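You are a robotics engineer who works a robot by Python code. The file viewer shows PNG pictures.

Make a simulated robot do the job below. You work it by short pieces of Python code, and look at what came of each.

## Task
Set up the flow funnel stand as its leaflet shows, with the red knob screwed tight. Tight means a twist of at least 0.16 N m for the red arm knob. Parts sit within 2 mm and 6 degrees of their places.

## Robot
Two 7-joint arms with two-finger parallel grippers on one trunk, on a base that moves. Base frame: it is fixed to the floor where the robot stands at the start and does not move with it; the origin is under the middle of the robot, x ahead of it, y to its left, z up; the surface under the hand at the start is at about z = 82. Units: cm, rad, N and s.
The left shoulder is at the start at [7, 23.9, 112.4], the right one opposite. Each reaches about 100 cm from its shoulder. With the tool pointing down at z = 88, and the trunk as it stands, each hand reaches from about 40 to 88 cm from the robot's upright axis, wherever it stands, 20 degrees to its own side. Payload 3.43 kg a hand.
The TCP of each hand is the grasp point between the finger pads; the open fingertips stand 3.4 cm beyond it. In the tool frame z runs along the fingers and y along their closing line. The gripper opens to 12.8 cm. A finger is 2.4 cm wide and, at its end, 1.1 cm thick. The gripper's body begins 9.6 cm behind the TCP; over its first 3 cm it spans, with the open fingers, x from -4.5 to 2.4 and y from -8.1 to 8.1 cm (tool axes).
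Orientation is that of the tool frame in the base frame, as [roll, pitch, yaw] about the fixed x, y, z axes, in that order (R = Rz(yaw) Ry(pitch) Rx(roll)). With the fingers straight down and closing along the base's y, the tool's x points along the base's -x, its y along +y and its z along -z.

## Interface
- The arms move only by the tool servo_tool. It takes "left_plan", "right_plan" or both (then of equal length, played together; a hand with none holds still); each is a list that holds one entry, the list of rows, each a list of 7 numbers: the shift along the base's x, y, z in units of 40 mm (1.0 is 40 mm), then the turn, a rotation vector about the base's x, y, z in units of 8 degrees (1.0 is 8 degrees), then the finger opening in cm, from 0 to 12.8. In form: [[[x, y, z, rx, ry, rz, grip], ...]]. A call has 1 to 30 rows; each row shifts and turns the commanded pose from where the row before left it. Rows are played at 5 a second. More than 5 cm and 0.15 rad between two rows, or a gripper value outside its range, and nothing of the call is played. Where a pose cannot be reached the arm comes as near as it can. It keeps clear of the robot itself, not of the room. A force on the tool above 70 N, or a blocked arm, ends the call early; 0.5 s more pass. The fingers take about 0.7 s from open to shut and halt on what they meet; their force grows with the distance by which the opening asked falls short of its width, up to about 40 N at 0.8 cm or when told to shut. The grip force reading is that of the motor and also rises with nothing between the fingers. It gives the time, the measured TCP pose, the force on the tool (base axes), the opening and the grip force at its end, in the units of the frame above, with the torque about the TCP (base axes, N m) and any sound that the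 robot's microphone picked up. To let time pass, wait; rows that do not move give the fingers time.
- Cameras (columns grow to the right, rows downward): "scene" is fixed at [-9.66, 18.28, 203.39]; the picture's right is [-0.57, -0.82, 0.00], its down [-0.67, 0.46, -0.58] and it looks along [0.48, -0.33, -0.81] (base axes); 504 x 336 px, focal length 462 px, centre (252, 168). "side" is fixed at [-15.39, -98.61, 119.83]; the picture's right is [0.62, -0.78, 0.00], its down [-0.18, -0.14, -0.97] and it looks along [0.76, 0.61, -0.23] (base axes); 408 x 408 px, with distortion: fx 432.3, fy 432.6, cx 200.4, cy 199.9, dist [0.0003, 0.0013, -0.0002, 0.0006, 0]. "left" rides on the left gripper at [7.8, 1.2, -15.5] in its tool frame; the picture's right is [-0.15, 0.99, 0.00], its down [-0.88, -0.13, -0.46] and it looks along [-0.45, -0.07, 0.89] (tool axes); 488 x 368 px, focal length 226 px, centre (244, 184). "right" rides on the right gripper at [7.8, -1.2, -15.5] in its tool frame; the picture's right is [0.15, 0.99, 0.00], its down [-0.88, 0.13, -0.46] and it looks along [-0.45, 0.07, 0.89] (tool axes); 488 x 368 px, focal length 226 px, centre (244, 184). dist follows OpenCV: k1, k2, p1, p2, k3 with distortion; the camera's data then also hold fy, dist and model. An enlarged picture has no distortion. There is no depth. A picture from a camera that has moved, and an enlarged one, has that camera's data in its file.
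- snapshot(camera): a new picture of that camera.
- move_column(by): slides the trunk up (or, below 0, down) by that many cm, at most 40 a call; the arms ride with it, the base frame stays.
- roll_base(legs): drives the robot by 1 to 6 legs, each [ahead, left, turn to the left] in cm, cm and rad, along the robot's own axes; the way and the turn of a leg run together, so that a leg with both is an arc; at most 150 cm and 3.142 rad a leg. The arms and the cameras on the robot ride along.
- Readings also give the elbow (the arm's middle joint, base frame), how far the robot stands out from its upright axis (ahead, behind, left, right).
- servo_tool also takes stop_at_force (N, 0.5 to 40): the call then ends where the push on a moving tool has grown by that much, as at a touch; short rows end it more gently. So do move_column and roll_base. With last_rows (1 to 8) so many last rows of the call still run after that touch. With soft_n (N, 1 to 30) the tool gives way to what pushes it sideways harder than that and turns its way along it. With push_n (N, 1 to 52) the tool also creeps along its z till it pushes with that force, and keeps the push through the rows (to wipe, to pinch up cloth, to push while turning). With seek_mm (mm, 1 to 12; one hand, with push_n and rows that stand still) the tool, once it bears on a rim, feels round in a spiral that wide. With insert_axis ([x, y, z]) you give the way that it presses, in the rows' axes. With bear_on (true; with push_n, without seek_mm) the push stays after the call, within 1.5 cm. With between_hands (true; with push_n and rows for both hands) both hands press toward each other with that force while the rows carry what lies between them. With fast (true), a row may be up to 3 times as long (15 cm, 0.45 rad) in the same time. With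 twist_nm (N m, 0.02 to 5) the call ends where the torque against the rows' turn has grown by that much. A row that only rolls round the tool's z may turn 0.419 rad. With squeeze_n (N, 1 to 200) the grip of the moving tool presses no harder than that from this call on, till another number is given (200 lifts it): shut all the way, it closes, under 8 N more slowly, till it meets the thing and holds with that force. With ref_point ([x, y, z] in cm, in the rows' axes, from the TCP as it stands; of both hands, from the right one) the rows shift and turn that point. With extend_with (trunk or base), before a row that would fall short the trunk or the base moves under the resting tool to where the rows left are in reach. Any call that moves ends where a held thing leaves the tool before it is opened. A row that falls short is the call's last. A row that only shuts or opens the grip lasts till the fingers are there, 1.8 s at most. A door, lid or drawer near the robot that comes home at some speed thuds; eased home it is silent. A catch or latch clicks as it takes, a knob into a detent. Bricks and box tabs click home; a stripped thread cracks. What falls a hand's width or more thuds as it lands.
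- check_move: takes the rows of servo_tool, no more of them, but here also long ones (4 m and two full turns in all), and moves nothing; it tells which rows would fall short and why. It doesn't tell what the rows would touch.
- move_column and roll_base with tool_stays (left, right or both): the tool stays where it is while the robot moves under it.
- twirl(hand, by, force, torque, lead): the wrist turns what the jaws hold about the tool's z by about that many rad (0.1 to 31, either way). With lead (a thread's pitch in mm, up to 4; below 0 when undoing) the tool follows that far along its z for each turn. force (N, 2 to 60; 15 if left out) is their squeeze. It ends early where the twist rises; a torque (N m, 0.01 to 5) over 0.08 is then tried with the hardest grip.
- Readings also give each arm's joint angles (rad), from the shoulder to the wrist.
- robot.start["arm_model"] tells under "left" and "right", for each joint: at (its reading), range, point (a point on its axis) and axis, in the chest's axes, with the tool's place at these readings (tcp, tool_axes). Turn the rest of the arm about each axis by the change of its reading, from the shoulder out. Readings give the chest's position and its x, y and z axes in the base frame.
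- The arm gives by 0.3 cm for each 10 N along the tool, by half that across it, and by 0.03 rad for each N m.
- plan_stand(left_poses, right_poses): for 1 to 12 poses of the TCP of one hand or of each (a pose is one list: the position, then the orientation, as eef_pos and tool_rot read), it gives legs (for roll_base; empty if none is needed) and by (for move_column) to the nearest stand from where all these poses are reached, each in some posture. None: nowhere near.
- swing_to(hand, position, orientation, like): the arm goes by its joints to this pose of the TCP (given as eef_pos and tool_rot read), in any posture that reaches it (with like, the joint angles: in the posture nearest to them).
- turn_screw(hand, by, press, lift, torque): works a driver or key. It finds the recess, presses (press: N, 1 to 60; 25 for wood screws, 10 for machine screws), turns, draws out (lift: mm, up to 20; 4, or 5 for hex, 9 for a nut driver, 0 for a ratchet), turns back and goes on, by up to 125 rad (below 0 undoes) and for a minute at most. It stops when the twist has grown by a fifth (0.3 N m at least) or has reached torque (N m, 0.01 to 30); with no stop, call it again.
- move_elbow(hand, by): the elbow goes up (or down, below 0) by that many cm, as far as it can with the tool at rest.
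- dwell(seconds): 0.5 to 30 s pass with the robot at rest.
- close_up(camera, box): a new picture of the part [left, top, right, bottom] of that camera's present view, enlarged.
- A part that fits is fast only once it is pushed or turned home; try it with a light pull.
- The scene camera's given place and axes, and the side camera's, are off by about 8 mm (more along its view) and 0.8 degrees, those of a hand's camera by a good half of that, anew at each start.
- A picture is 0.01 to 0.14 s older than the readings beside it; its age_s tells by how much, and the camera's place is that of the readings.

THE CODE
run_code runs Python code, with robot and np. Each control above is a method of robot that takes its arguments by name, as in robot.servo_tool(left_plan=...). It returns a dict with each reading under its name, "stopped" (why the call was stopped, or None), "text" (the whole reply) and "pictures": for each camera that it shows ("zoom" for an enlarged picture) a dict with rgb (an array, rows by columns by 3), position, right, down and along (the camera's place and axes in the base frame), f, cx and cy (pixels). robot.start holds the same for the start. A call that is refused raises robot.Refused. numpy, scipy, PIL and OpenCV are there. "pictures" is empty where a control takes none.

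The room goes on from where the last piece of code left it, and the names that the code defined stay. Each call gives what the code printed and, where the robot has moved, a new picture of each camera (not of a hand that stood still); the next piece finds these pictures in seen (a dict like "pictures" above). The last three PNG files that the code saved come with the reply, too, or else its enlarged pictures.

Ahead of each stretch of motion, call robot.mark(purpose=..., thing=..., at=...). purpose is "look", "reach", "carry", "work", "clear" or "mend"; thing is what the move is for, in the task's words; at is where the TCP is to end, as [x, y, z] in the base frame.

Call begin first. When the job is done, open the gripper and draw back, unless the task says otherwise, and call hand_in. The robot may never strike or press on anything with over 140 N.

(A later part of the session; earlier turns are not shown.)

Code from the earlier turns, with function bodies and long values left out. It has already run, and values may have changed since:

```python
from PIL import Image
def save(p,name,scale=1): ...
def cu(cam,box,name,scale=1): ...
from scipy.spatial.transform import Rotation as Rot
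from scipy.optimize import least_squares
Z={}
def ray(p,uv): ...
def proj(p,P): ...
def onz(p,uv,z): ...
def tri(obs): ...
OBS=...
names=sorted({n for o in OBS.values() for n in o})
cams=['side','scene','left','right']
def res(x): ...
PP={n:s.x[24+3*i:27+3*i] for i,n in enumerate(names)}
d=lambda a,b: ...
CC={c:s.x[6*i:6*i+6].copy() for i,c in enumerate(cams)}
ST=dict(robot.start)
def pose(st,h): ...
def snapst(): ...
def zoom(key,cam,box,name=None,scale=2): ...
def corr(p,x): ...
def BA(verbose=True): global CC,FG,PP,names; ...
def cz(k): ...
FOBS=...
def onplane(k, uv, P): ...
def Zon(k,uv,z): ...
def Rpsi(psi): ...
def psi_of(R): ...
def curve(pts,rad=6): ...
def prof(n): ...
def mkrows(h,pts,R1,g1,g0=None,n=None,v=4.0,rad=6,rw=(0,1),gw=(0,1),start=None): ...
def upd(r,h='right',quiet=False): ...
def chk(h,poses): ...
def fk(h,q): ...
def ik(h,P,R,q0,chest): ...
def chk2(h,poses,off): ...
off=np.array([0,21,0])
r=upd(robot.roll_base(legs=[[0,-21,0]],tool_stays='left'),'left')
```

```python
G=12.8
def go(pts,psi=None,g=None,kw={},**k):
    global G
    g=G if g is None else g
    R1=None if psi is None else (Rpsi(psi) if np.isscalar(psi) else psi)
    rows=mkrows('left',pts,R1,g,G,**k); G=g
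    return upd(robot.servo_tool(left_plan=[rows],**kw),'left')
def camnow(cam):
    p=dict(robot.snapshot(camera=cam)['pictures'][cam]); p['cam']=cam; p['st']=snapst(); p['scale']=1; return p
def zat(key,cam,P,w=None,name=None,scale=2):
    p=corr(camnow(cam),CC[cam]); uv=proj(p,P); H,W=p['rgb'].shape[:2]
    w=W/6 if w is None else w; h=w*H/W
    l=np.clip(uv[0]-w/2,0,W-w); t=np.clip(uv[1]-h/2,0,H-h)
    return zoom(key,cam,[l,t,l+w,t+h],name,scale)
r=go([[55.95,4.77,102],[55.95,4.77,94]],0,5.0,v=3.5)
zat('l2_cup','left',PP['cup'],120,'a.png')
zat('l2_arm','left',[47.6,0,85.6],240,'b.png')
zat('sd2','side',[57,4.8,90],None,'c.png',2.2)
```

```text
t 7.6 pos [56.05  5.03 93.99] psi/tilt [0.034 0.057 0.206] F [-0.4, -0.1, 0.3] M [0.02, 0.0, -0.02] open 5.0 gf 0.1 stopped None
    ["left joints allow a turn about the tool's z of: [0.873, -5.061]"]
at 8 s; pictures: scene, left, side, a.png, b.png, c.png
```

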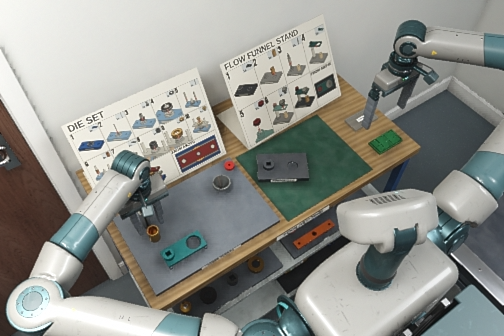

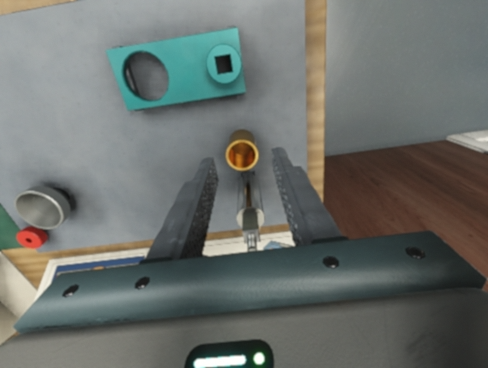

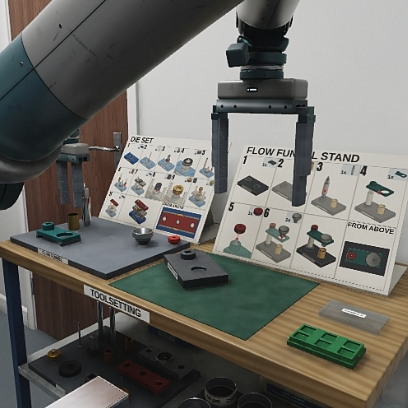

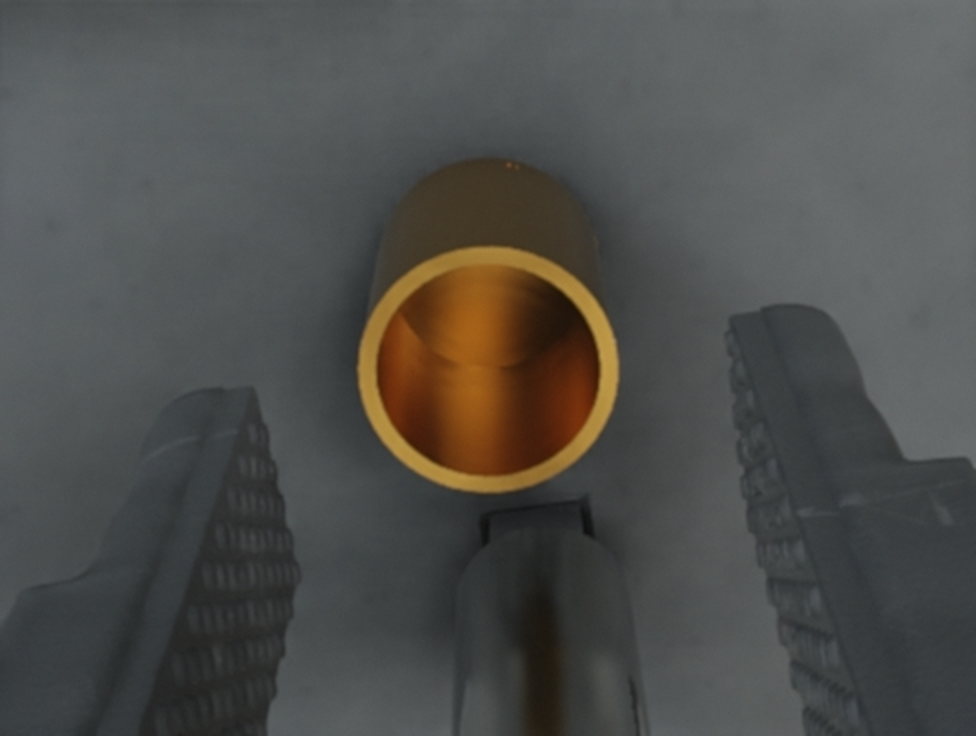

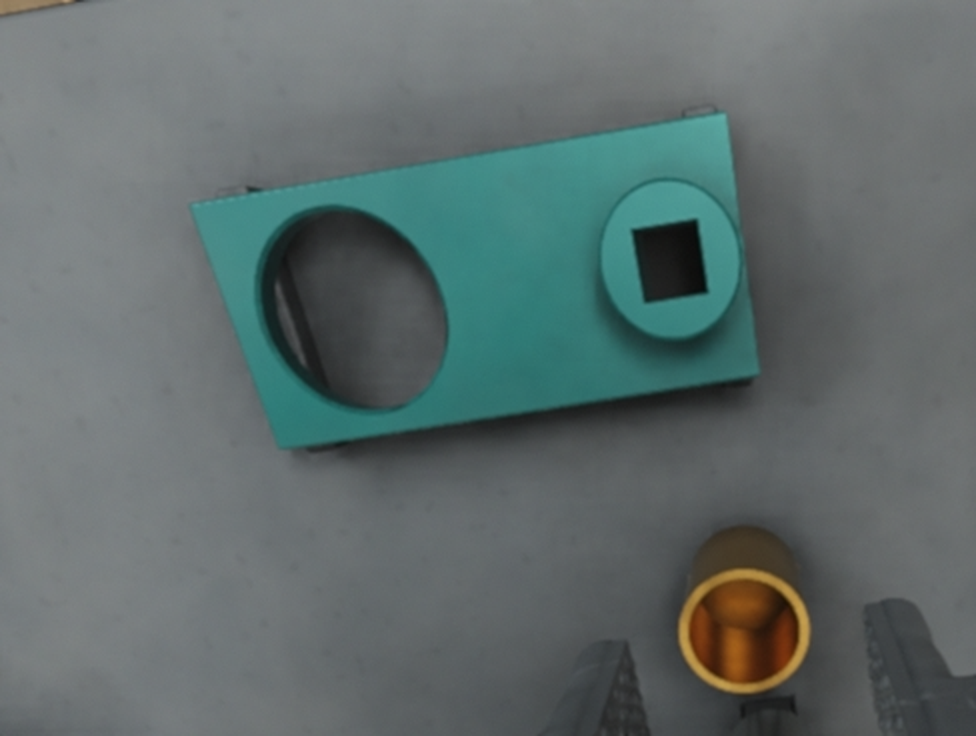

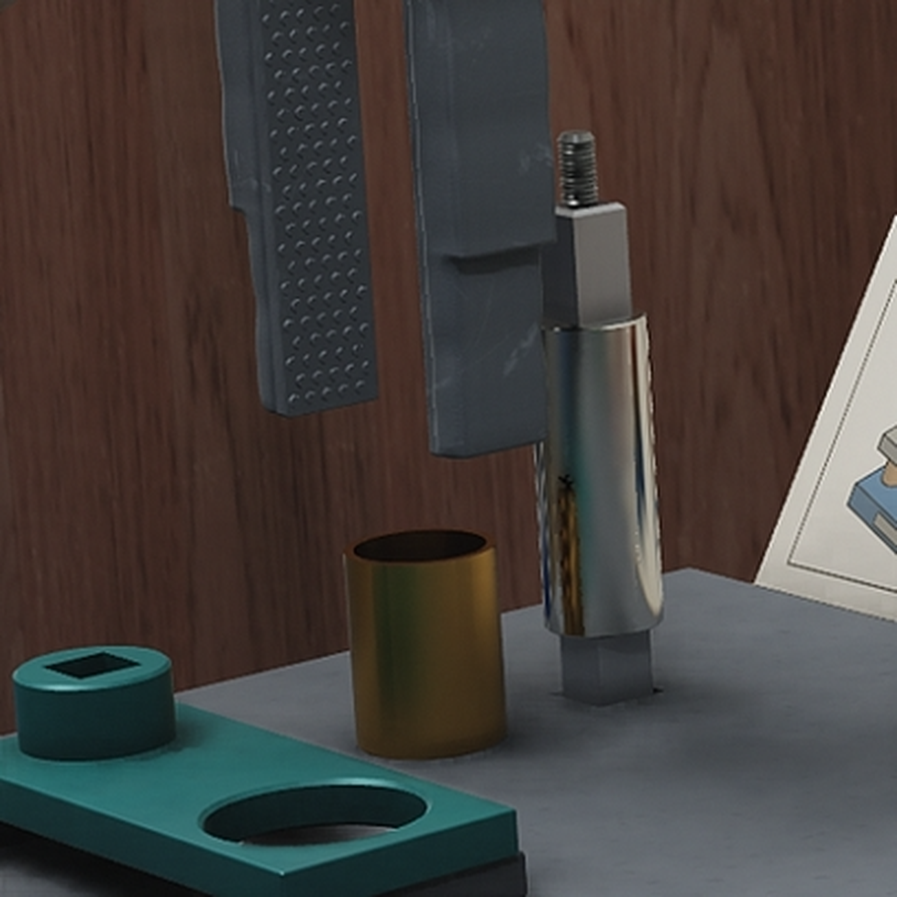

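```python
OBS['l2_cup']=dict(cup=(488.5,369.5))
OBS['l2_arm']=dict(A1=(725,112),A2=(190,205),A3=(279,449),A4=(759,374),ab=(670,261))
FOBS+=[('l2_cup','left',1,-1,(254,387)),('l2_cup','left',1,1,(729,316)),('sd2','left',1,1,(287,417)),('sd2','left',-1,1,(378,402)),('sd2','left',1,-1,(430,452))]
print(Zon('l2_cup',(488.5,369.5),PP['cup'][2]),Zon('l2_arm',(670,261),PP['ab'][2]))
BA()
zat('l2_fun','left',[62,-23,86],90,'a.png')
```

```text
[55.989  4.803 87.953] [47.641  4.463 87.222]
side [ 0.281 -0.031  0.291] [-0.009 -0.236  0.002] sd [0.147 0.087 0.121] [0.042 0.079 0.054]
scene [ 0.03  -0.701 -0.506] [-0.624 -0.03  -0.071] sd [0.237 0.291 0.176] [0.114 0.111 0.077]
left [ 0.196  0.127 -0.06 ] [-0.129 -0.511  0.103] sd [0.032 0.028 0.064] [0.05  0.062 0.063]
right [-0.874  0.088  0.373] [-0.117 -0.184  0.124] sd [0.042 0.028 0.083] [0.065 0.108 0.048]
fg [1.173 0.09  3.394]
A1 [45.077  6.046 85.554] [0.034 0.03  0.061]
A2 [44.991 -6.112 85.549] [0.03  0.028 0.059]
A3 [50.33  -6.18  85.545] [0.03  0.026 0.06 ]
A4 [50.379  6.025 85.547] [0.031 0.028 0.062]
B1 [ 55.724 -31.172  84.085] [0.048 0.033 0.065]
B2 [ 47.209 -44.631  84.081] [0.051 0.034 0.067]
B3 [ 55.629 -49.952  84.089] [0.068 0.045 0.069]
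B4 [ 64.109 -36.433  84.074] [0.062 0.039 0.067]
M1 [ 68.165 -30.627  82.096] [0.068 0.046 0.079]
T1 [ 68.501 -28.653  83.47 ] [0.058 0.039 0.069]
T2 [68.739 12.248 83.474] [0.054 0.057 0.07 ]
ab [47.732  4.452 87.186] [0.031 0.027 0.064]
boss [ 58.057 -36.77   85.476] [0.053 0.032 0.068]
cup [56.023  4.782 87.921] [0.027 0.026 0.062]
fun [ 59.577 -20.145  87.021] [0.043 0.031 0.064]
knob [ 64.802 -26.34   85.249] [0.051 0.034 0.066]
rec [ 53.943 -43.267  84.078] [0.058 0.036 0.068]
tip [60.773  4.845 96.398] [0.029 0.024 0.063]
[('sd_base', 'B3', array([-0.19,  0.63])), ('sd_base', 'B4', array([-0.5 , -0.08])), ('sd_base', 'T1', array([0.22, 0.51])), ('l_base', 'M1', array([ 0.06, -0.46])), ('sc_parts', 'A4', array([-0.14, -0.51])), ('sc_parts', 'ab', array([0.46, 0.45])), ('l_parts', 'A1', array([ 0.06, -0.75])), ('l_parts', 'A2', array([-0.47, -0.77])), ('l_parts', 'T2', array([-0.48, -0.08])), ('l2_arm', 'A1', array([-0.21,  0.52])), ('sd_rf', (1, 1), array([ 0.67, -0.44])), ('sd_rf', (-1, 1), array([ 0.26, -0.81])), ('sd_rf', (1, -1), array([-0.57,  0.34])), ('l_f1', (1, -1), array([-0.26, -0.74])), ('l_f1', (-1, -1), array([-0.22, -0.99])), ('l2_cup', (1, -1), array([ 0.84, -0.  ])), ('sd2', (-1, 1), array([ 0.53, -0.85])), ('sd2', (1, -1), array([0.5 , 0.62]))]
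at 8 s; pictures: a.png
```

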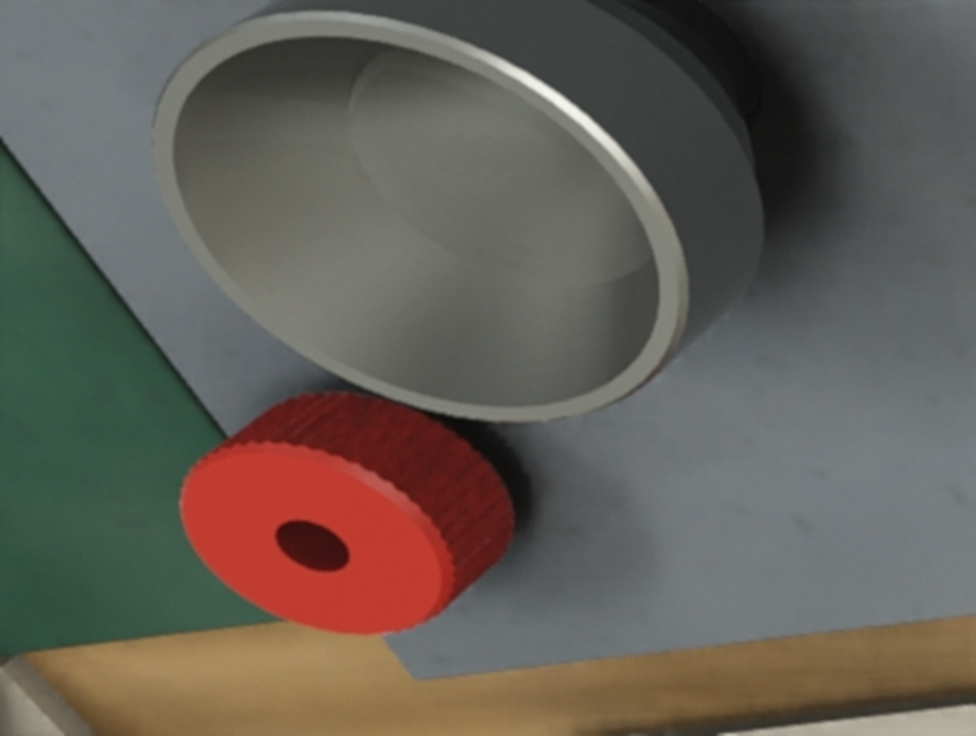

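```python
OBS['l2_fun']=dict(knob=(312.5,546),T1=(414,679))
def grip(g,n=1,**kw):
    global G
    G=g; return upd(robot.servo_tool(left_plan=[[[0,0,0,0,0,0,g]]*n],**kw),'left')
r=go([[56.01,4.79,88.9]],0,v=2.0)
r=grip(0,squeeze_n=25)
zat('l3_cup','left',PP['cup'],120,'a.png')
zat('sd3','side',[57,4.8,88],None,'c.png',2.2)
```

```text
t 8.9 pos [55.95  4.62 88.84] psi/tilt [ 0.034  0.    -0.492] F [0.9, 0.7, 0.0] M [0.01, 0.04, -0.04] open 5.0 gf 0.1 stopped None
    ["left joints allow a turn about the tool's z of: [0.873, -5.061]"]
t 10.1 pos [55.85  4.65 89.08] psi/tilt [ 0.091  0.057 -0.32 ] F [-0.2, -0.1, 0.6] M [-0.02, 0.02, -0.04] open 3.1 gf 23.8 stopped None
    ["left joints allow a turn about the tool's z of: [0.873, -5.061]"]
at 10 s; pictures: scene, left, side, a.png, c.png
```

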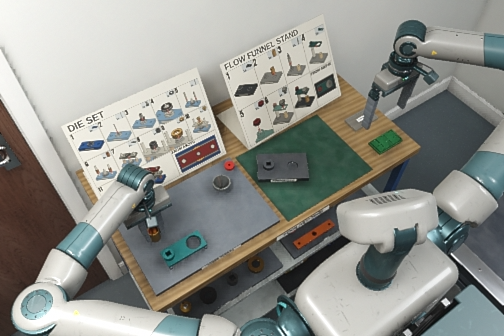

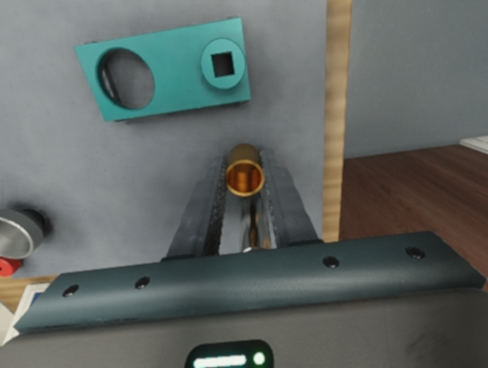

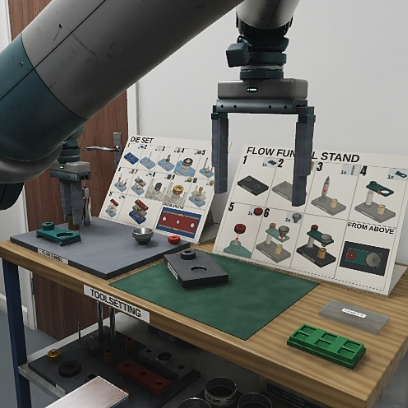

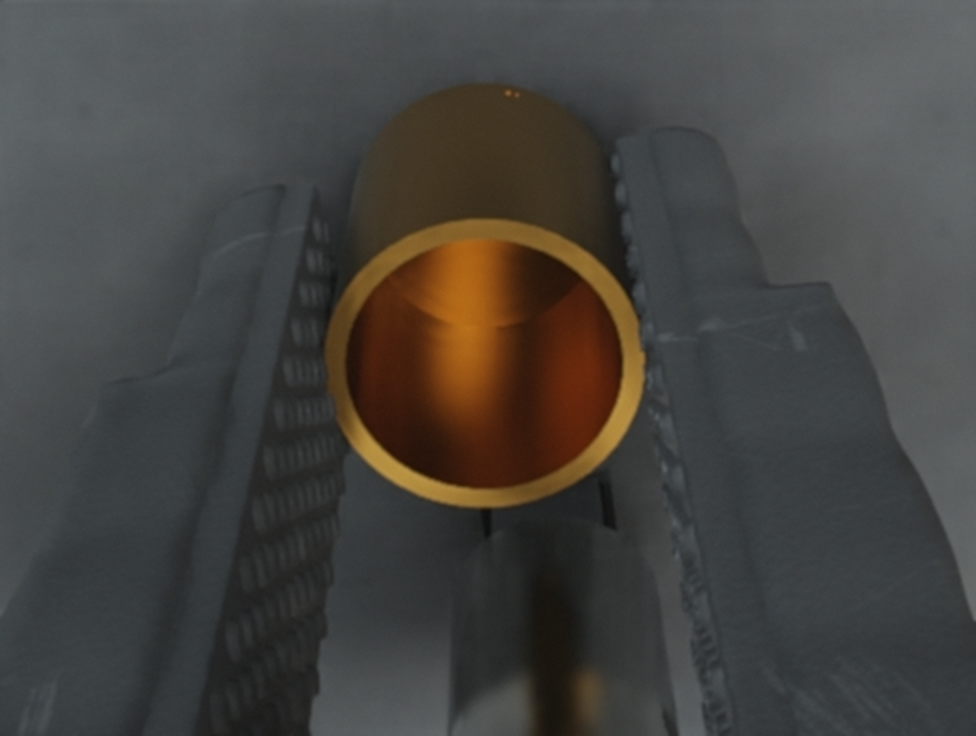

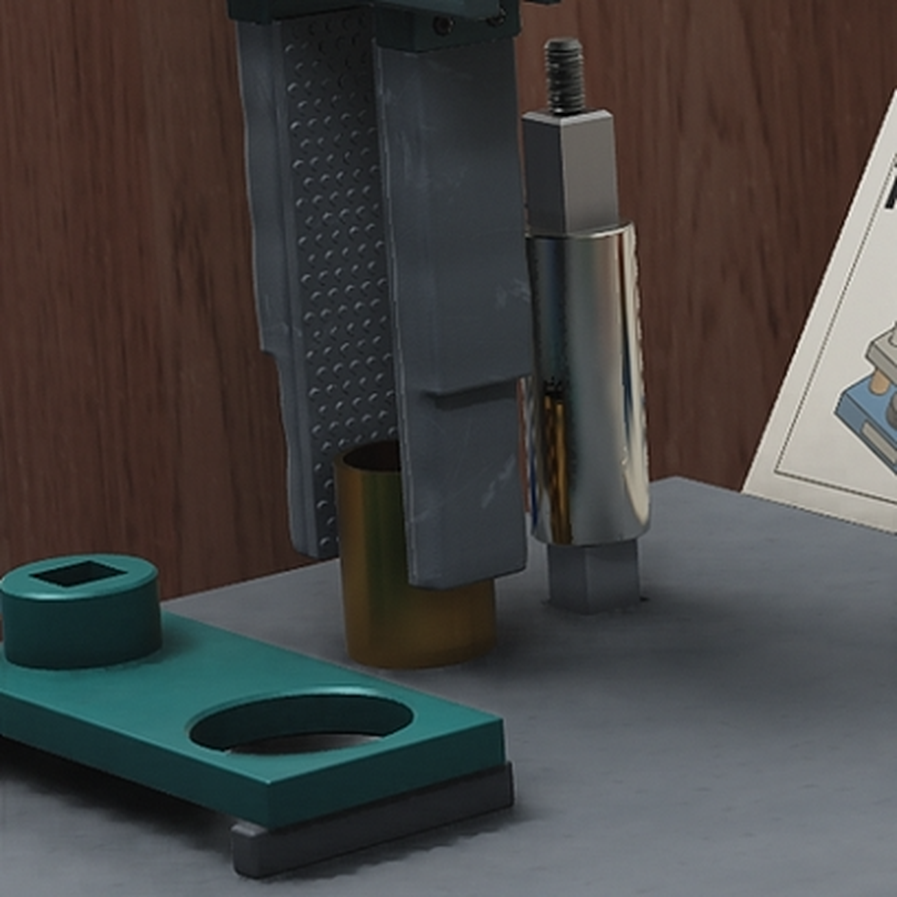

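```python
from scipy.ndimage import map_coordinates, gaussian_filter
from PIL import ImageDraw
def edges(k,pts,nrm,span=0.12,sig=1.0):
    q=cz(k); im=gaussian_filter(np.asarray(q['rgb'],float),(sig,sig,0)); H,W=im.shape[:2]
    ts=np.linspace(-span,span,61); out=[];wt=[]
    for P,n in zip(pts,nrm):
        X=P+np.outer(ts,n); uv=proj(q,X)-0.5
        if uv.min()<1 or uv[:,0].max()>W-2 or uv[:,1].max()>H-2: out.append(P);wt.append(0);continue
        v=np.stack([map_coordinates(im[:,:,c],[uv[:,1],uv[:,0]],order=3,prefilter=False) for c in range(3)],1)
        g=np.linalg.norm(np.gradient(v,axis=0),axis=1); i=np.argmax(g[2:-2])+2
        out.append(X[i]); wt.append(g[i] if 2<i<58 else 0)
    return np.array(out),np.array(wt)
def circ(k,C,rad,R=np.eye(3),span=0.12,arc=(0,360),fixr=False,draw=None,it=2):
    C=np.array(C,float)
    a=np.radians(np.concatenate([np.linspace(*b,60) for b in (arc if hasattr(arc[0],'__len__') else [arc])])); N=np.outer(np.cos(a),R[:,0])+np.outer(np.sin(a),R[:,1])
    for j in range(it):
        X,w=edges(k,C+rad*N,N,span if j==0 else min(span,0.06)); ok=w>0; L=(X[ok]-C)@R[:,:2]
        s=least_squares(lambda x:np.linalg.norm(L-x[:2],axis=1)-(rad if fixr else x[2]),[0,0,rad],loss='cauchy',f_scale=0.012)
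        C=C+R[:,:2]@s.x[:2]; rad=rad if fixr else s.x[2]
    if draw: show(k,draw,[C+rad*N],[X[ok]])
    return C,round(float(rad),3),round(float((np.abs(s.fun)<0.02).sum()/len(a)),2)
def show(k,name,red=[],green=[],gain=1):
    q=cz(k); sc=q['scale']; im=Image.fromarray(np.clip(np.asarray(q['rgb'],float)*gain,0,255).astype(np.uint8)); im=im.resize((int(im.width*sc),int(im.height*sc)),Image.LANCZOS); d=ImageDraw.Draw(im)
    for col,S in (((255,0,255),red),((0,255,0),green)):
        for X in S:
            for u,v in proj(q,np.atleast_2d(X))*sc: d.ellipse([u-1.2,v-1.2,u+1.2,v+1.2],fill=col)
    im.save(name)
def intool(P,st=None):
    t,R=pose(ST if st is None else st,'left'); return R.T@(np.array(P)-t)
print(circ('l2_cup',PP['cup'],1.57),circ('l_post',PP['cup'],1.57))
c=circ('l3_cup',Zon('l3_cup',(484.5,363),87.92),1.57); print(c); cupT=intool(c[0]); print(cupT)
tgt=PP['rec']-Rpsi(0)@cupT; tgt[2]=89.08+0.6+1.8; print(tgt)
robot.mark(purpose='carry',thing='brass cup',at=[tgt[0],tgt[1],89.2])
p=pose(ST,'left')[0]
r=go([[p[0]-0.3,p[1],96],[tgt[0],tgt[1],96],tgt],0,rad=[(5,10),(10,4)],v=4.5)
zat('l4_cup','left',[53.9,-42,86],150,'a.png')
zat('l4_base','left',[55.5,-40.5,84],260,'b.png')
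zat('sd4','side',[55.5,-41,86.5],80,'c.png',2.2)
```

```text
(array([56.087,  4.795, 87.921]), 1.63, 1.0) (array([56.029,  4.769, 87.921]), 1.615, 1.0)
(array([56.036,  4.779, 87.92 ]), 1.623, 0.92)
[-0.187  0.135  1.159]
[ 53.755 -43.402  91.48 ]
t 13.8 pos [ 53.75 -43.28  91.36] psi/tilt [ 0.149 -0.115 -0.149] F [-0.1, 0.6, -0.7] M [-0.02, -0.02, 0.0] open 3.1 gf 23.2 stopped None
    ["left joints allow a turn about the tool's z of: [1.222, -4.712]"]
at 14 s; pictures: scene, left, side, a.png, b.png, c.png
```

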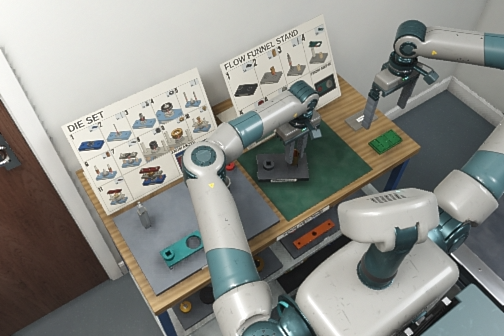

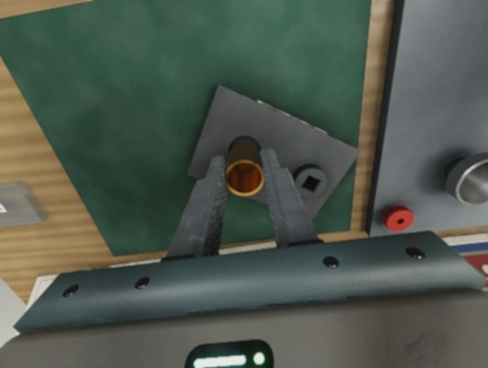

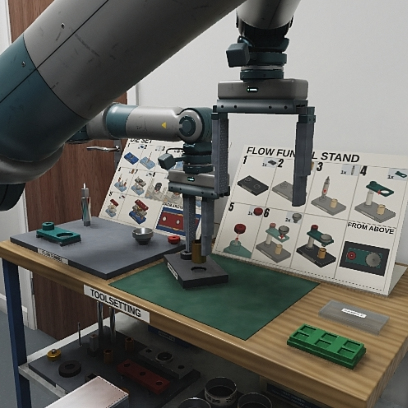

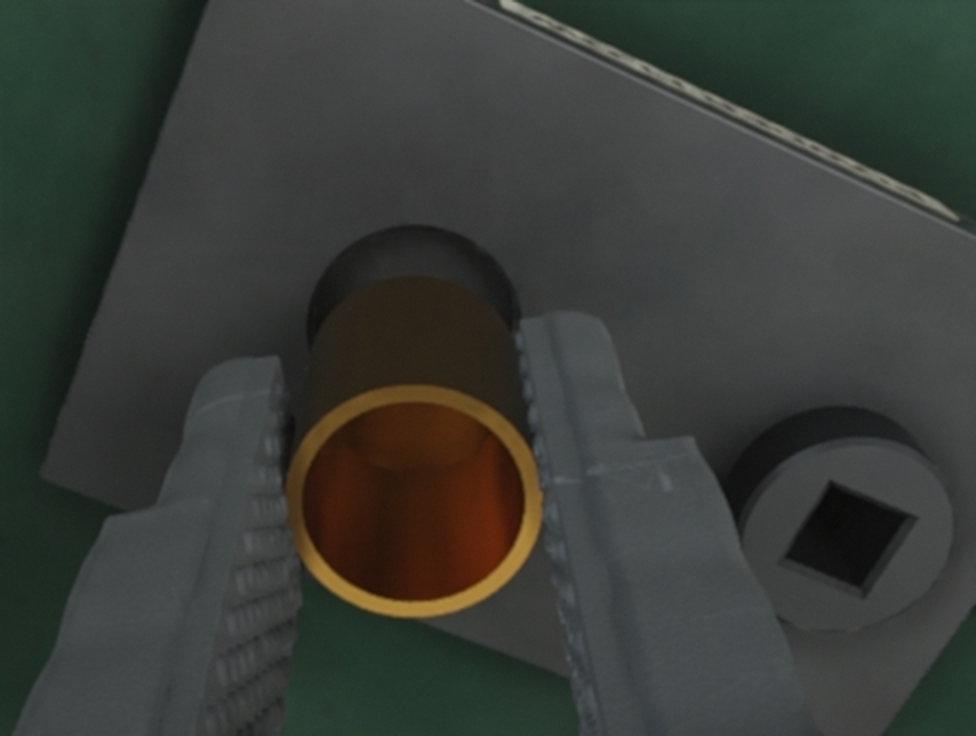

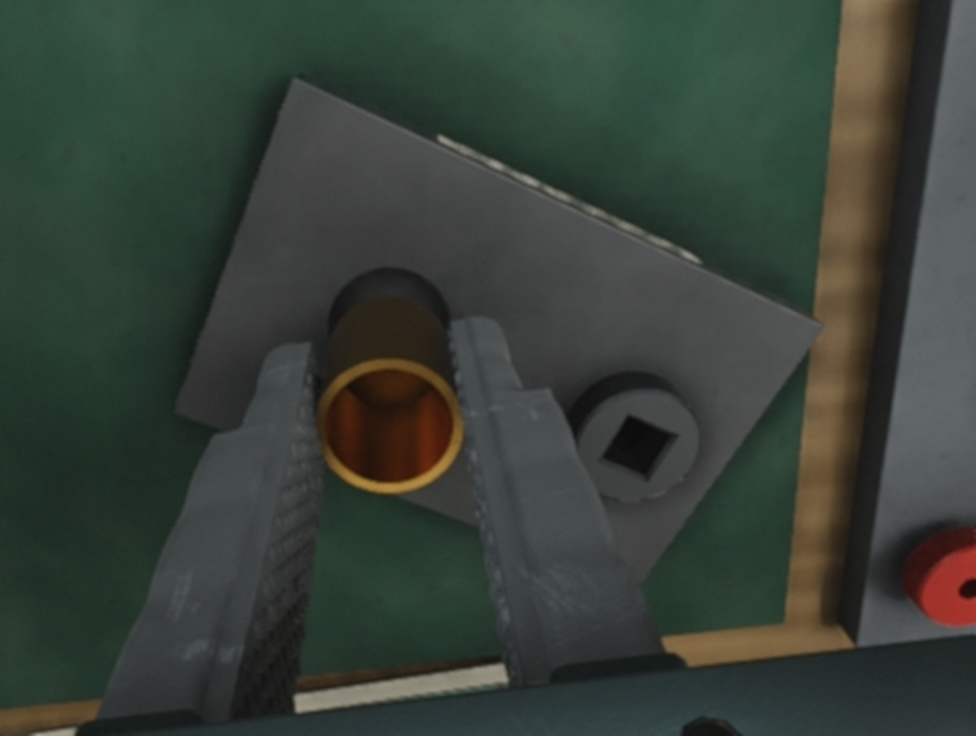

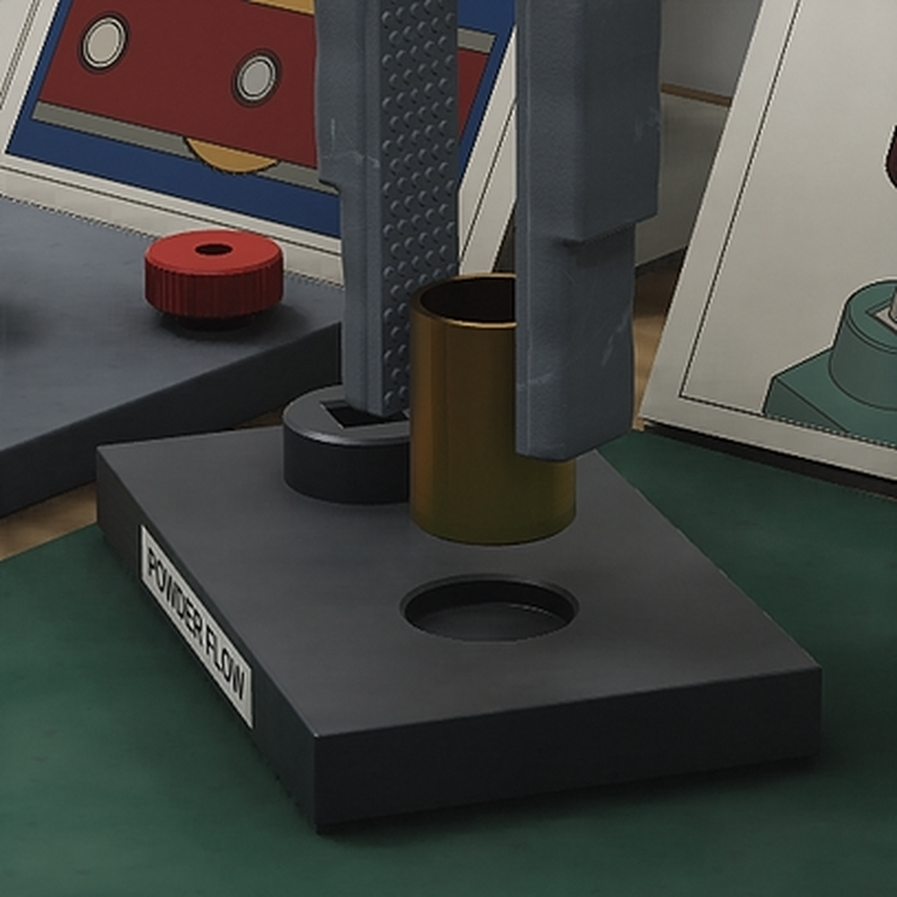

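```python
def Ton(k,uv,zt):
    q=cz(k); t,R=pose(q['st'],'left'); o,d=ray(q,np.array(uv)/q['scale']); o=R.T@(o-t); d=R.T@d; return o+d*(zt-o[2])/d[2]
print(Ton('l3_cup',(317,183),3.4),Ton('l3_cup',(615,140),3.4),Ton('l4_cup',(279,355),3.4),Ton('l4_cup',(520,320),3.4),Ton('l2_cup',(254,387),3.4),Ton('l2_cup',(729,316),3.4),Ton('l_f1',(555,166),3.4),Ton('l_f2',(335,171),3.4))
t,R=pose(ST,'left')
c=circ('l4_cup',t+R@cupT,1.62,R); print(c,intool(c[0]))
for n,uv in dict(B1=(823,325),B2=(294,77),B3=(174,412),boss=(638.5,446)).items(): print(n,Zon('l4_base',uv,PP[n][2])-PP[n])
sq=[Zon('l4_cup',uv,PP['boss'][2]) for uv in [(831,479),(918,518),(864,598),(778,562)]]; print(sq,np.mean(sq,0))
print(circ('l4_cup',PP['rec'],1.75,arc=(110,250),span=0.2,draw='a.png'))
print('side: recess',onplane('sd4',(399,607),PP['rec']),onplane('sd4',(580,607),PP['rec']),'cup',onplane('sd4',(411,515),PP['rec']),onplane('sd4',(576,517),PP['rec']), 'depth',onplane('sd4',(490,574),PP['rec']+[1.37,1.1,0]),onplane('sd4',(490,604),PP['rec']+[1.3,1.05,0]))
```

```text
[ 1.229 -1.485  3.4  ] [1.23  1.783 3.4  ] [ 1.234 -1.515  3.4  ] [1.231 1.792 3.4  ] [ 1.182 -2.673  3.4  ] [1.208 2.582 3.4  ] [ 1.095 -6.509  3.4  ] [1.151 6.511 3.4  ]
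(array([ 53.967, -43.174,  90.201]), 1.638, 0.87) [-0.215  0.109  1.159]
B1 [-0.155  0.23   0.   ]
B2 [-0.197  0.128  0.   ]
B3 [-0.149  0.091  0.   ]
boss [-0.145  0.249  0.   ]
[array([ 56.821, -36.777,  85.476]), array([ 57.744, -35.381,  85.476]), array([ 59.137, -36.262,  85.476]), array([ 58.227, -37.671,  85.476])] [ 57.983 -36.523  85.476]
(array([ 53.828, -43.117,  84.078]), 1.749, 1.0)
side: recess [-1.739 84.139] [ 1.782 84.143] cup [-1.502 86.038] [ 1.694 86.001] depth [ 0.032 84.123] [ 0.037 83.525]
at 14 s; pictures: a.png
```

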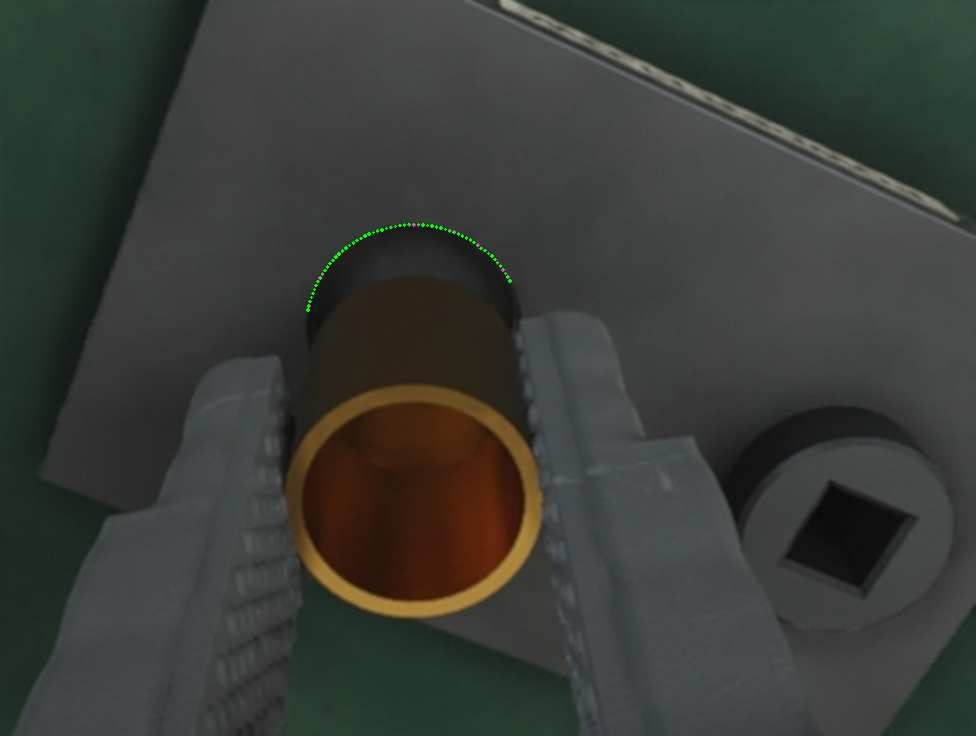

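```python
for k in ['l_f1','l2_cup','l3_cup','l4_cup']:
    t,R=pose(Z[k]['st'],'left'); print(k,R.T@(Z[k]['position']-t),R.T@Z[k]['along'],R.T@Z[k]['right'])
def rowsgo(rows,**kw):
    rr=[[a[0]/4,a[1]/4,a[2]/4]+([x/8 for x in a[3:6]] if len(a)>=6 else [0,0,0])+[G if len(a)<7 else a[6]] for a in rows]
    return upd(robot.servo_tool(left_plan=[[[float(x) for x in q] for q in rr]],**kw),'left')
r=rowsgo([[-0.06,0.02,-0.5],[-0.04,0.02,-0.5],[0,0,-0.4]]+[[0,0,-0.2]]*7,stop_at_force=5)
zat('l5_cup','left',[53.9,-42,86],150,'a.png')
zat('sd5','side',[55.5,-41,86.5],80,'c.png',2.2)
```

```text
l_f1 [  7.627   0.99  -15.336] [-0.452 -0.068  0.889] [-0.146  0.989  0.002]
l2_cup [  7.835   0.931 -15.599] [-0.454 -0.066  0.889] [-0.147  0.989 -0.001]
l3_cup [  7.703   1.126 -15.369] [-0.45  -0.067  0.89 ] [-0.147  0.989  0.   ]
l4_cup [  7.776   1.1   -15.488] [-0.452 -0.067  0.89 ] [-0.148  0.989 -0.001]
t 16.5 pos [ 53.66 -43.32  89.  ] psi/tilt [ 0.149  0.    -0.034] F [-1.0, 0.9, 0.9] M [0.04, 0.05, 0.01] open 3.1 gf 23.9 stopped stopped in row 10 (left hand): the force on the tool changed by as much as was asked; the commanded pose now lies on the row's line, as far along as the tool got
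    ["left joints allow a turn about the tool's z of: [1.222, -4.712]", "stopped in row 10 (left hand): the force on the tool changed by as much as was asked; the commanded pose now lies on the row's line, as far along as the tool got"]
at 16 s; pictures: scene, left, side, a.png, c.png
```

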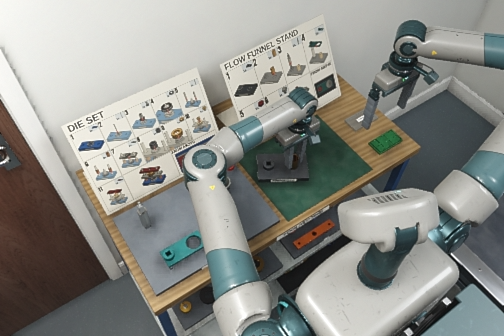

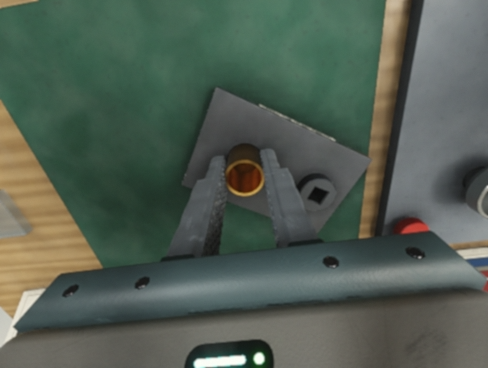

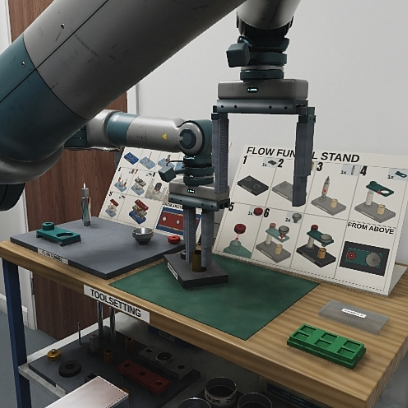

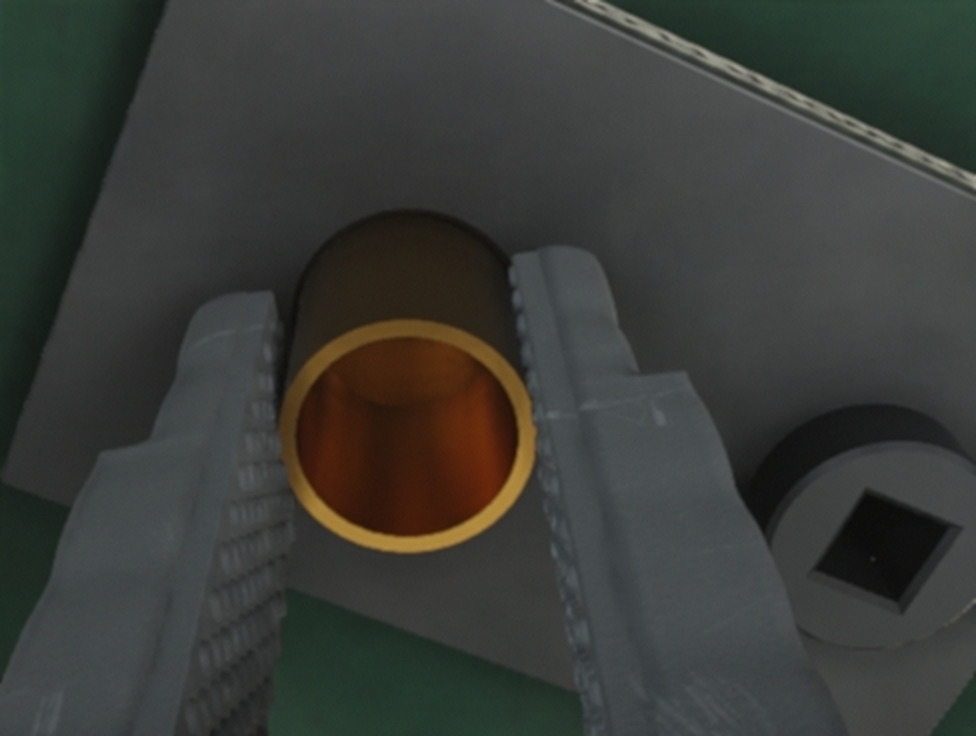

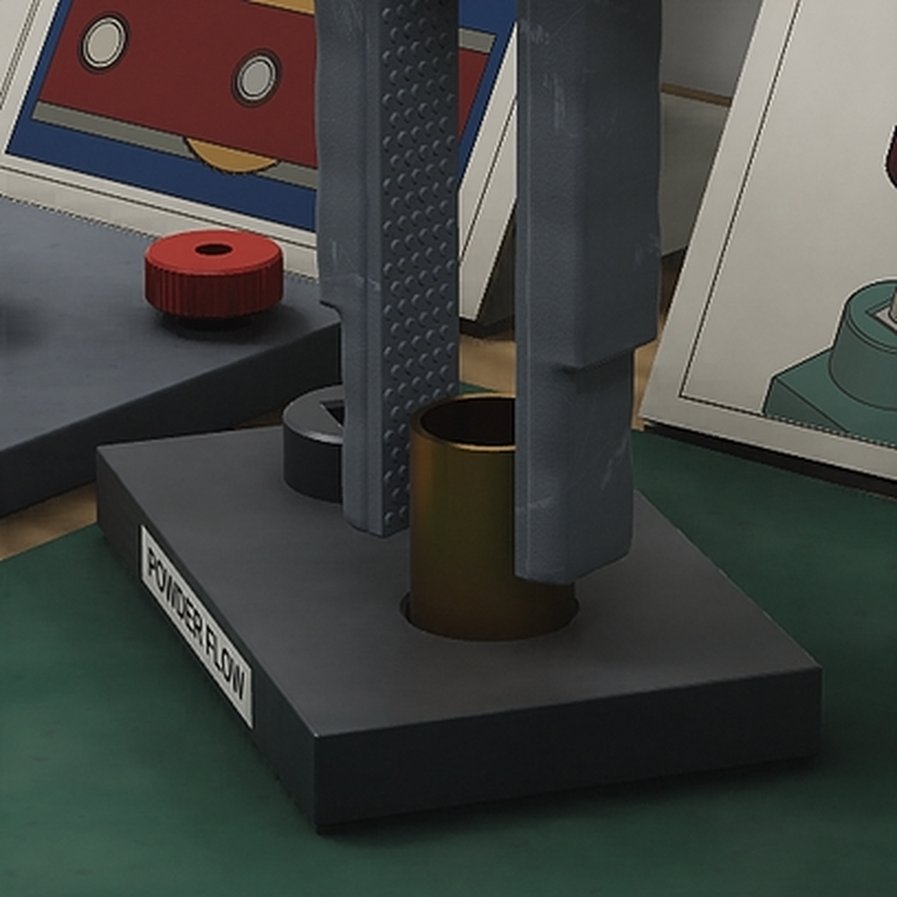

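```python
OBS['l4_base']=dict(B1=(823,325),B2=(294,77),B3=(174,412),boss=(638.5,446),T1=(858,645),M1=(785,622))
OBS['l4_cup']=dict(S1=(831,479),S2=(918,518),S3=(864,598),S4=(778,562))
OBS['r_base'].update(S1=(643,491),S2=(689,529),S3=(643,570),S4=(596,531))
OBS['sd4']=dict(B1=(96,448),B2=(316,735),B3=(822,667),knob=(212,249))
FOBS+=[('l4_cup','left',1,-1,(279,355)),('l4_cup','left',1,1,(520,320)),('sd4','left',1,1,(382,417)),('sd4','left',1,-1,(517,453))]
def mnom(h):
    s=1 if h=='left' else -1
    al=np.array([-0.452,-0.0675*s,0.8895]);al/=np.linalg.norm(al); ri=np.array([-0.1477*s,0.989,0]); ri-=al*(al@ri); ri/=np.linalg.norm(ri)
    return np.array([7.8,1.2*s,-15.5]),np.stack([ri,np.cross(al,ri),al],1)
def skey(st,h): return (h,)+tuple(st[h+'_eef_pos'])
SP={}; SCAM={}
def rv(w): return Rot.from_rotvec(w).as_matrix()
def campose_tool(p):
    m,M=mnom(p['cam']); Rc=Rot.from_matrix(np.stack([p['right'],p['down'],p['along']],1)).as_matrix(); R=Rc@M.T
    return np.array(p['position'])-R@m,R
def spose(st,h,x=None):
    t,R=pose(st,h); k=skey(st,h)
    if x is None:
        if k in SP: x=SP[k]
        elif k in SCAM: x=SCAM[k]/2
        else: x=np.zeros(6)
    return t+x[:3],rv(x[3:])@R
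def regcam(p):
    if p['cam'] in('left','right'):
        k=skey(p['st'],p['cam'])
        if k not in SCAM:
            t,R=pose(p['st'],p['cam']); t2,R2=campose_tool(p); SCAM[k]=np.r_[t2-t,Rot.from_matrix(R2@R.T).as_rotvec()]
def corr(p,x,sx=None):
    q=dict(p)
    if p['cam'] in('left','right'):
        regcam(p); t,R=spose(p['st'],p['cam'],sx); m,M=mnom(p['cam']); Rc=R@rv(x[3:6])@M
        q['position']=t+R@(m+x[:3]); q['right'],q['down'],q['along']=Rc.T
    else:
        R=rv(x[3:6]); q['position']=np.array(p['position'])+x[:3]
        for a in ('right','down','along'): q[a]=R@np.array(p[a])
    return q
for k in Z: regcam(Z[k])
GROUPS=[['B1','B2','B3','B4','rec'],['A1','A2','A3','A4'],['T1','T2'],['S1','S2','S3','S4','boss']]
def BA(verbose=True):
    global CC,PP,FG,names
    names=sorted({n for o in OBS.values() for n in o})
    sts=sorted({skey(Z[k]['st'],Z[k]['cam']) for k in OBS if Z[k]['cam'] in('left','right')}|{skey(Z[f[0]]['st'],f[1]) for f in FOBS})
    o2=27+3*len(names)
    def res(x,lab=None):
        r=[]; C={c:x[6*i:6*i+6] for i,c in enumerate(cams)}; fg=x[24:27]
        P={n:x[27+3*i:30+3*i] for i,n in enumerate(names)}; S={k:x[o2+6*i:o2+6*i+6] for i,k in enumerate(sts)}
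        Q={}
        def getq(k):
            if k not in Q:
                c=Z[k]['cam']; Q[k]=corr(Z[k],C[c],S[skey(Z[k]['st'],c)] if c in('left','right') else None)
            return Q[k]
        for k,o in OBS.items():
            q=getq(k)
            for n,uv in o.items():
                e=(proj(q,P[n])*q['scale']-uv); pxcm=q['f']*q['scale']/np.linalg.norm(P[n]-q['position'])
                r+=list(e/np.hypot(1.0,0.01*pxcm))
                if lab is not None: lab.append((k,n,np.round(e/pxcm*10,2)))
        for k,h,sx,sy,uv in FOBS:
            q=getq(k); t,R=spose(q['st'],h,S[skey(q['st'],h)])
            Pf=t+R@np.array([sx*fg[0],sy*(q['st'][h+'_opening']/2+fg[1]),fg[2]])
            e=(proj(q,Pf)*q['scale']-uv); pxcm=q['f']*q['scale']/np.linalg.norm(Pf-q['position'])
            r+=list(e/np.hypot(1.0,0.025*pxcm))
            if lab is not None: lab.append((k,(sx,sy),np.round(e/pxcm*10,2)))
        for c in cams:
            s=1 if c in('side','scene') else 0.55
            r+=list(C[c][:3]/(0.55*s))+list(C[c][3:]/(np.radians(0.5)*s))
        w=np.array([.1,.1,.1,.002,.002,.002])
        for k in sts:
            r+=list(S[k]/w)
            if k in SCAM: r+=list((S[k]-SCAM[k])/w)
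        r+=list((fg-[1.2,0.05,3.4])/[0.05,0.1,0.05])
        for g in GROUPS:
            zs=np.array([P[n][2] for n in g]); r+=list((zs-zs.mean())/0.015)
        return np.array(r)
    for n in names:
        if n not in PP: PP[n]=tri([(cz(k),np.array(o[n])/Z[k]['scale']) for k,o in OBS.items() if n in o])[0]
    x0=np.concatenate([CC[c] for c in cams]+[FG]+[PP[n] for n in names]+[SP.get(k,np.zeros(6)) for k in sts])
    s=least_squares(res,x0,loss='soft_l1',x_scale='jac',max_nfev=12)
    sd=np.sqrt(np.diag(np.linalg.inv(s.jac.T@s.jac)))
    CC={c:s.x[6*i:6*i+6].copy() for i,c in enumerate(cams)}; FG=s.x[24:27]
    PP.update({n:s.x[27+3*i:30+3*i] for i,n in enumerate(names)}); SP.update({k:s.x[o2+6*i:o2+6*i+6] for i,k in enumerate(sts)})
    if verbose:
        for i,c in enumerate(cams): print(c,CC[c][:3],np.degrees(CC[c][3:]),'sd',sd[6*i:6*i+3],np.degrees(sd[6*i+3:6*i+6]))
        print('fg',FG)
        for i,n in enumerate(names): print(n,PP[n],sd[27+3*i:30+3*i])
        for k in sts: print(k,SP[k][:3],np.degrees(SP[k][3:]),'cam',SCAM[k][:3],np.degrees(SCAM[k][3:]))
        lab=[];res(s.x,lab); print([l for l in lab if np.abs(l[2]).max()>0.45])
def intool(P,st=None):
    t,R=spose(ST if st is None else st,'left'); return R.T@(np.array(P)-t)
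def Ton(k,uv,zt):
    q=cz(k); t,R=spose(q['st'],'left'); o,d=ray(q,np.array(uv)/q['scale']); o=R.T@(o-t); d=R.T@d; return o+d*(zt-o[2])/d[2]
BA()
print(Ton('l3_cup',(317,183),3.4),Ton('l3_cup',(615,140),3.4),Ton('l4_cup',(279,355),3.4),Ton('l4_cup',(520,320),3.4),Ton('l2_cup',(254,387),3.4),Ton('l2_cup',(729,316),3.4),Ton('l_f1',(555,166),3.4),Ton('l_f2',(335,171),3.4))
```

```text
side [ 0.277 -0.023  0.288] [-0.008 -0.234  0.002] sd [0.213 0.158 0.169] [0.054 0.11  0.091]
scene [ 0.023 -0.694 -0.486] [-0.623 -0.029 -0.072] sd [0.274 0.327 0.266] [0.129 0.123 0.096]
left [ 0.146 -0.017 -0.021] [-0.078 -0.568  0.153] sd [0.065 0.048 0.078] [0.115 0.167 0.093]
right [-0.815  0.065  0.391] [-0.085 -0.108  0.127] sd [0.056 0.048 0.088] [0.115 0.144 0.098]
fg [1.18  0.107 3.38 ]
A1 [45.086  6.075 85.547] [0.066 0.086 0.082]
A2 [45.001 -6.071 85.538] [0.059 0.072 0.081]
A3 [50.326 -6.15  85.537] [0.058 0.071 0.081]
A4 [50.376  6.047 85.543] [0.067 0.086 0.082]
B1 [ 55.696 -31.159  84.089] [0.06  0.059 0.083]
B2 [ 47.2   -44.626  84.09 ] [0.062 0.058 0.084]
B3 [ 55.612 -49.97   84.094] [0.069 0.065 0.085]
B4 [ 64.099 -36.445  84.082] [0.072 0.063 0.085]
M1 [ 68.16  -30.606  82.14 ] [0.082 0.072 0.108]
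S1 [ 54.965 -37.718  89.157] [0.586 0.234 1.106]
S2 [ 55.855 -36.433  89.045] [0.641 0.273 1.154]
S3 [ 56.472 -37.528  89.786] [1.578 0.658 2.509]
S4 [ 54.149 -39.122  92.207] [1.133 0.344 1.847]
T1 [ 68.472 -28.668  83.492] [0.073 0.064 0.091]
T2 [68.75  12.264 83.486] [0.097 0.118 0.092]
ab [47.734  4.481 87.179] [0.063 0.083 0.084]
boss [ 58.023 -36.753  85.544] [0.066 0.062 0.093]
cup [56.013  4.811 87.907] [0.063 0.082 0.083]
fun [ 59.568 -20.147  87.025] [0.059 0.06  0.082]
knob [ 64.799 -26.333  85.248] [0.065 0.06  0.086]
rec [ 53.937 -43.266  84.082] [0.068 0.06  0.085]
tip [60.77   4.871 96.391] [0.066 0.082 0.083]
('left', 53.75, -43.28, 91.36) [ 0.037 -0.014  0.027] [-0.123 -0.102 -0.089] cam [ 0.021 -0.088 -0.014] [ 0.067  0.007 -0.047]
('left', 56.05, 5.03, 93.99) [-0.025 -0.084 -0.013] [0.059 0.117 0.013] cam [-0.008 -0.252  0.11 ] [ 0.049 -0.098  0.031]
('left', 57.26, 1.95, 111.39) [ 0.053 -0.053 -0.03 ] [ 0.009 -0.071  0.12 ] cam [ 0.177 -0.223 -0.162] [-0.096 -0.007  0.094]
('right', 41.89, -43.36, 108.6) [-0.004 -0.012 -0.014] [-0.051  0.024  0.035] cam [-0.098 -0.023 -0.052] [-0.115  0.056  0.028]
[('sd_base', 'B3', array([-0.03,  0.65])), ('sd_base', 'boss', array([-0.2 , -0.74])), ('sd_base', 'M1', array([ 0.31, -0.73])), ('sc_base', 'B1', array([0.42, 0.49])), ('sc_base', 'knob', array([0.21, 0.46])), ('r_base', 'B1', array([ 0.59, -0.2 ])), ('r_base', 'S1', array([-0.42,  1.57])), ('r_base', 'S2', array([-0.3 ,  1.31])), ('r_base', 'S3', array([-0.86, -0.37])), ('l_base', 'B1', array([ 0.33, -0.47])), ('l_base', 'knob', array([ 0.46, -0.2 ])), ('l_base', 'T1', array([-0.42, -0.52])), ('l_base', 'M1', array([ 0.24, -0.65])), ('sc_parts', 'A1', array([-0.59,  0.02])), ('sc_parts', 'ab', array([0.26, 0.6 ])), ('sc_parts', 'cup', array([-0.05,  0.64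])), ('sc_parts', 'tip', array([0.01, 0.54])), ('sc_parts', 'T2', array([-0.53, -0.25])), ('l_parts', 'T2', array([-0.9 , -0.48])), ('l4_base', 'B1', array([-0.9 ,  0.34])), ('l4_base', 'B2', array([0.03, 1.08])), ('l4_base', 'boss', array([-0.97,  0.52])), ('l4_base', 'T1', array([-2.33,  0.55])), ('l4_base', 'M1', array([-1.21, -0.31])), ('l4_cup', 'S1', array([ 0.68, -0.5 ])), ('l4_cup', 'S2', array([ 1.74, -0.05])), ('l4_cup', 'S3', array([-0.03, -0.55])), ('l4_cup', 'S4', array([ 0.  , -2.12])), ('sd_rf', (1, 1), array([ 0.64, -0.39])), ('sd_rf', (-1, 1), array([ 0.32, -0.77])), ('sd_lf', (1, 1), array([0.54, 0.36])), ('l_f2', (1, 1), array([-0.9 ,  0.37])), ('l_f2', (-1, 1), array([-0.55,  0.6 ])), ('l2_cup', (1, -1), array([-0.49, -0.  ])), ('sd2', (1, 1), array([0.51, 0.24])), ('sd2', (-1, 1), array([ 0.8 , -0.74])), ('sd2', (1, -1), array([0.87, 0.82])), ('l4_cup', (1, -1), array([-0.61,  0.28])), ('l4_cup', (1, 1), array([-0.5 ,  0.26])), ('sd4', (1, -1), array([-0.21,  0.63]))]
[ 1.18  -1.599  3.4  ] [1.177 1.689 3.4  ] [ 1.192 -1.595  3.4  ] [1.192 1.71  3.4  ] [ 1.165 -2.563  3.4  ] [1.187 2.653 3.4  ] [ 1.175 -6.495  3.4  ] [1.196 6.616 3.4  ]
at 16 s; pictures: none, as the robot has not moved
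```

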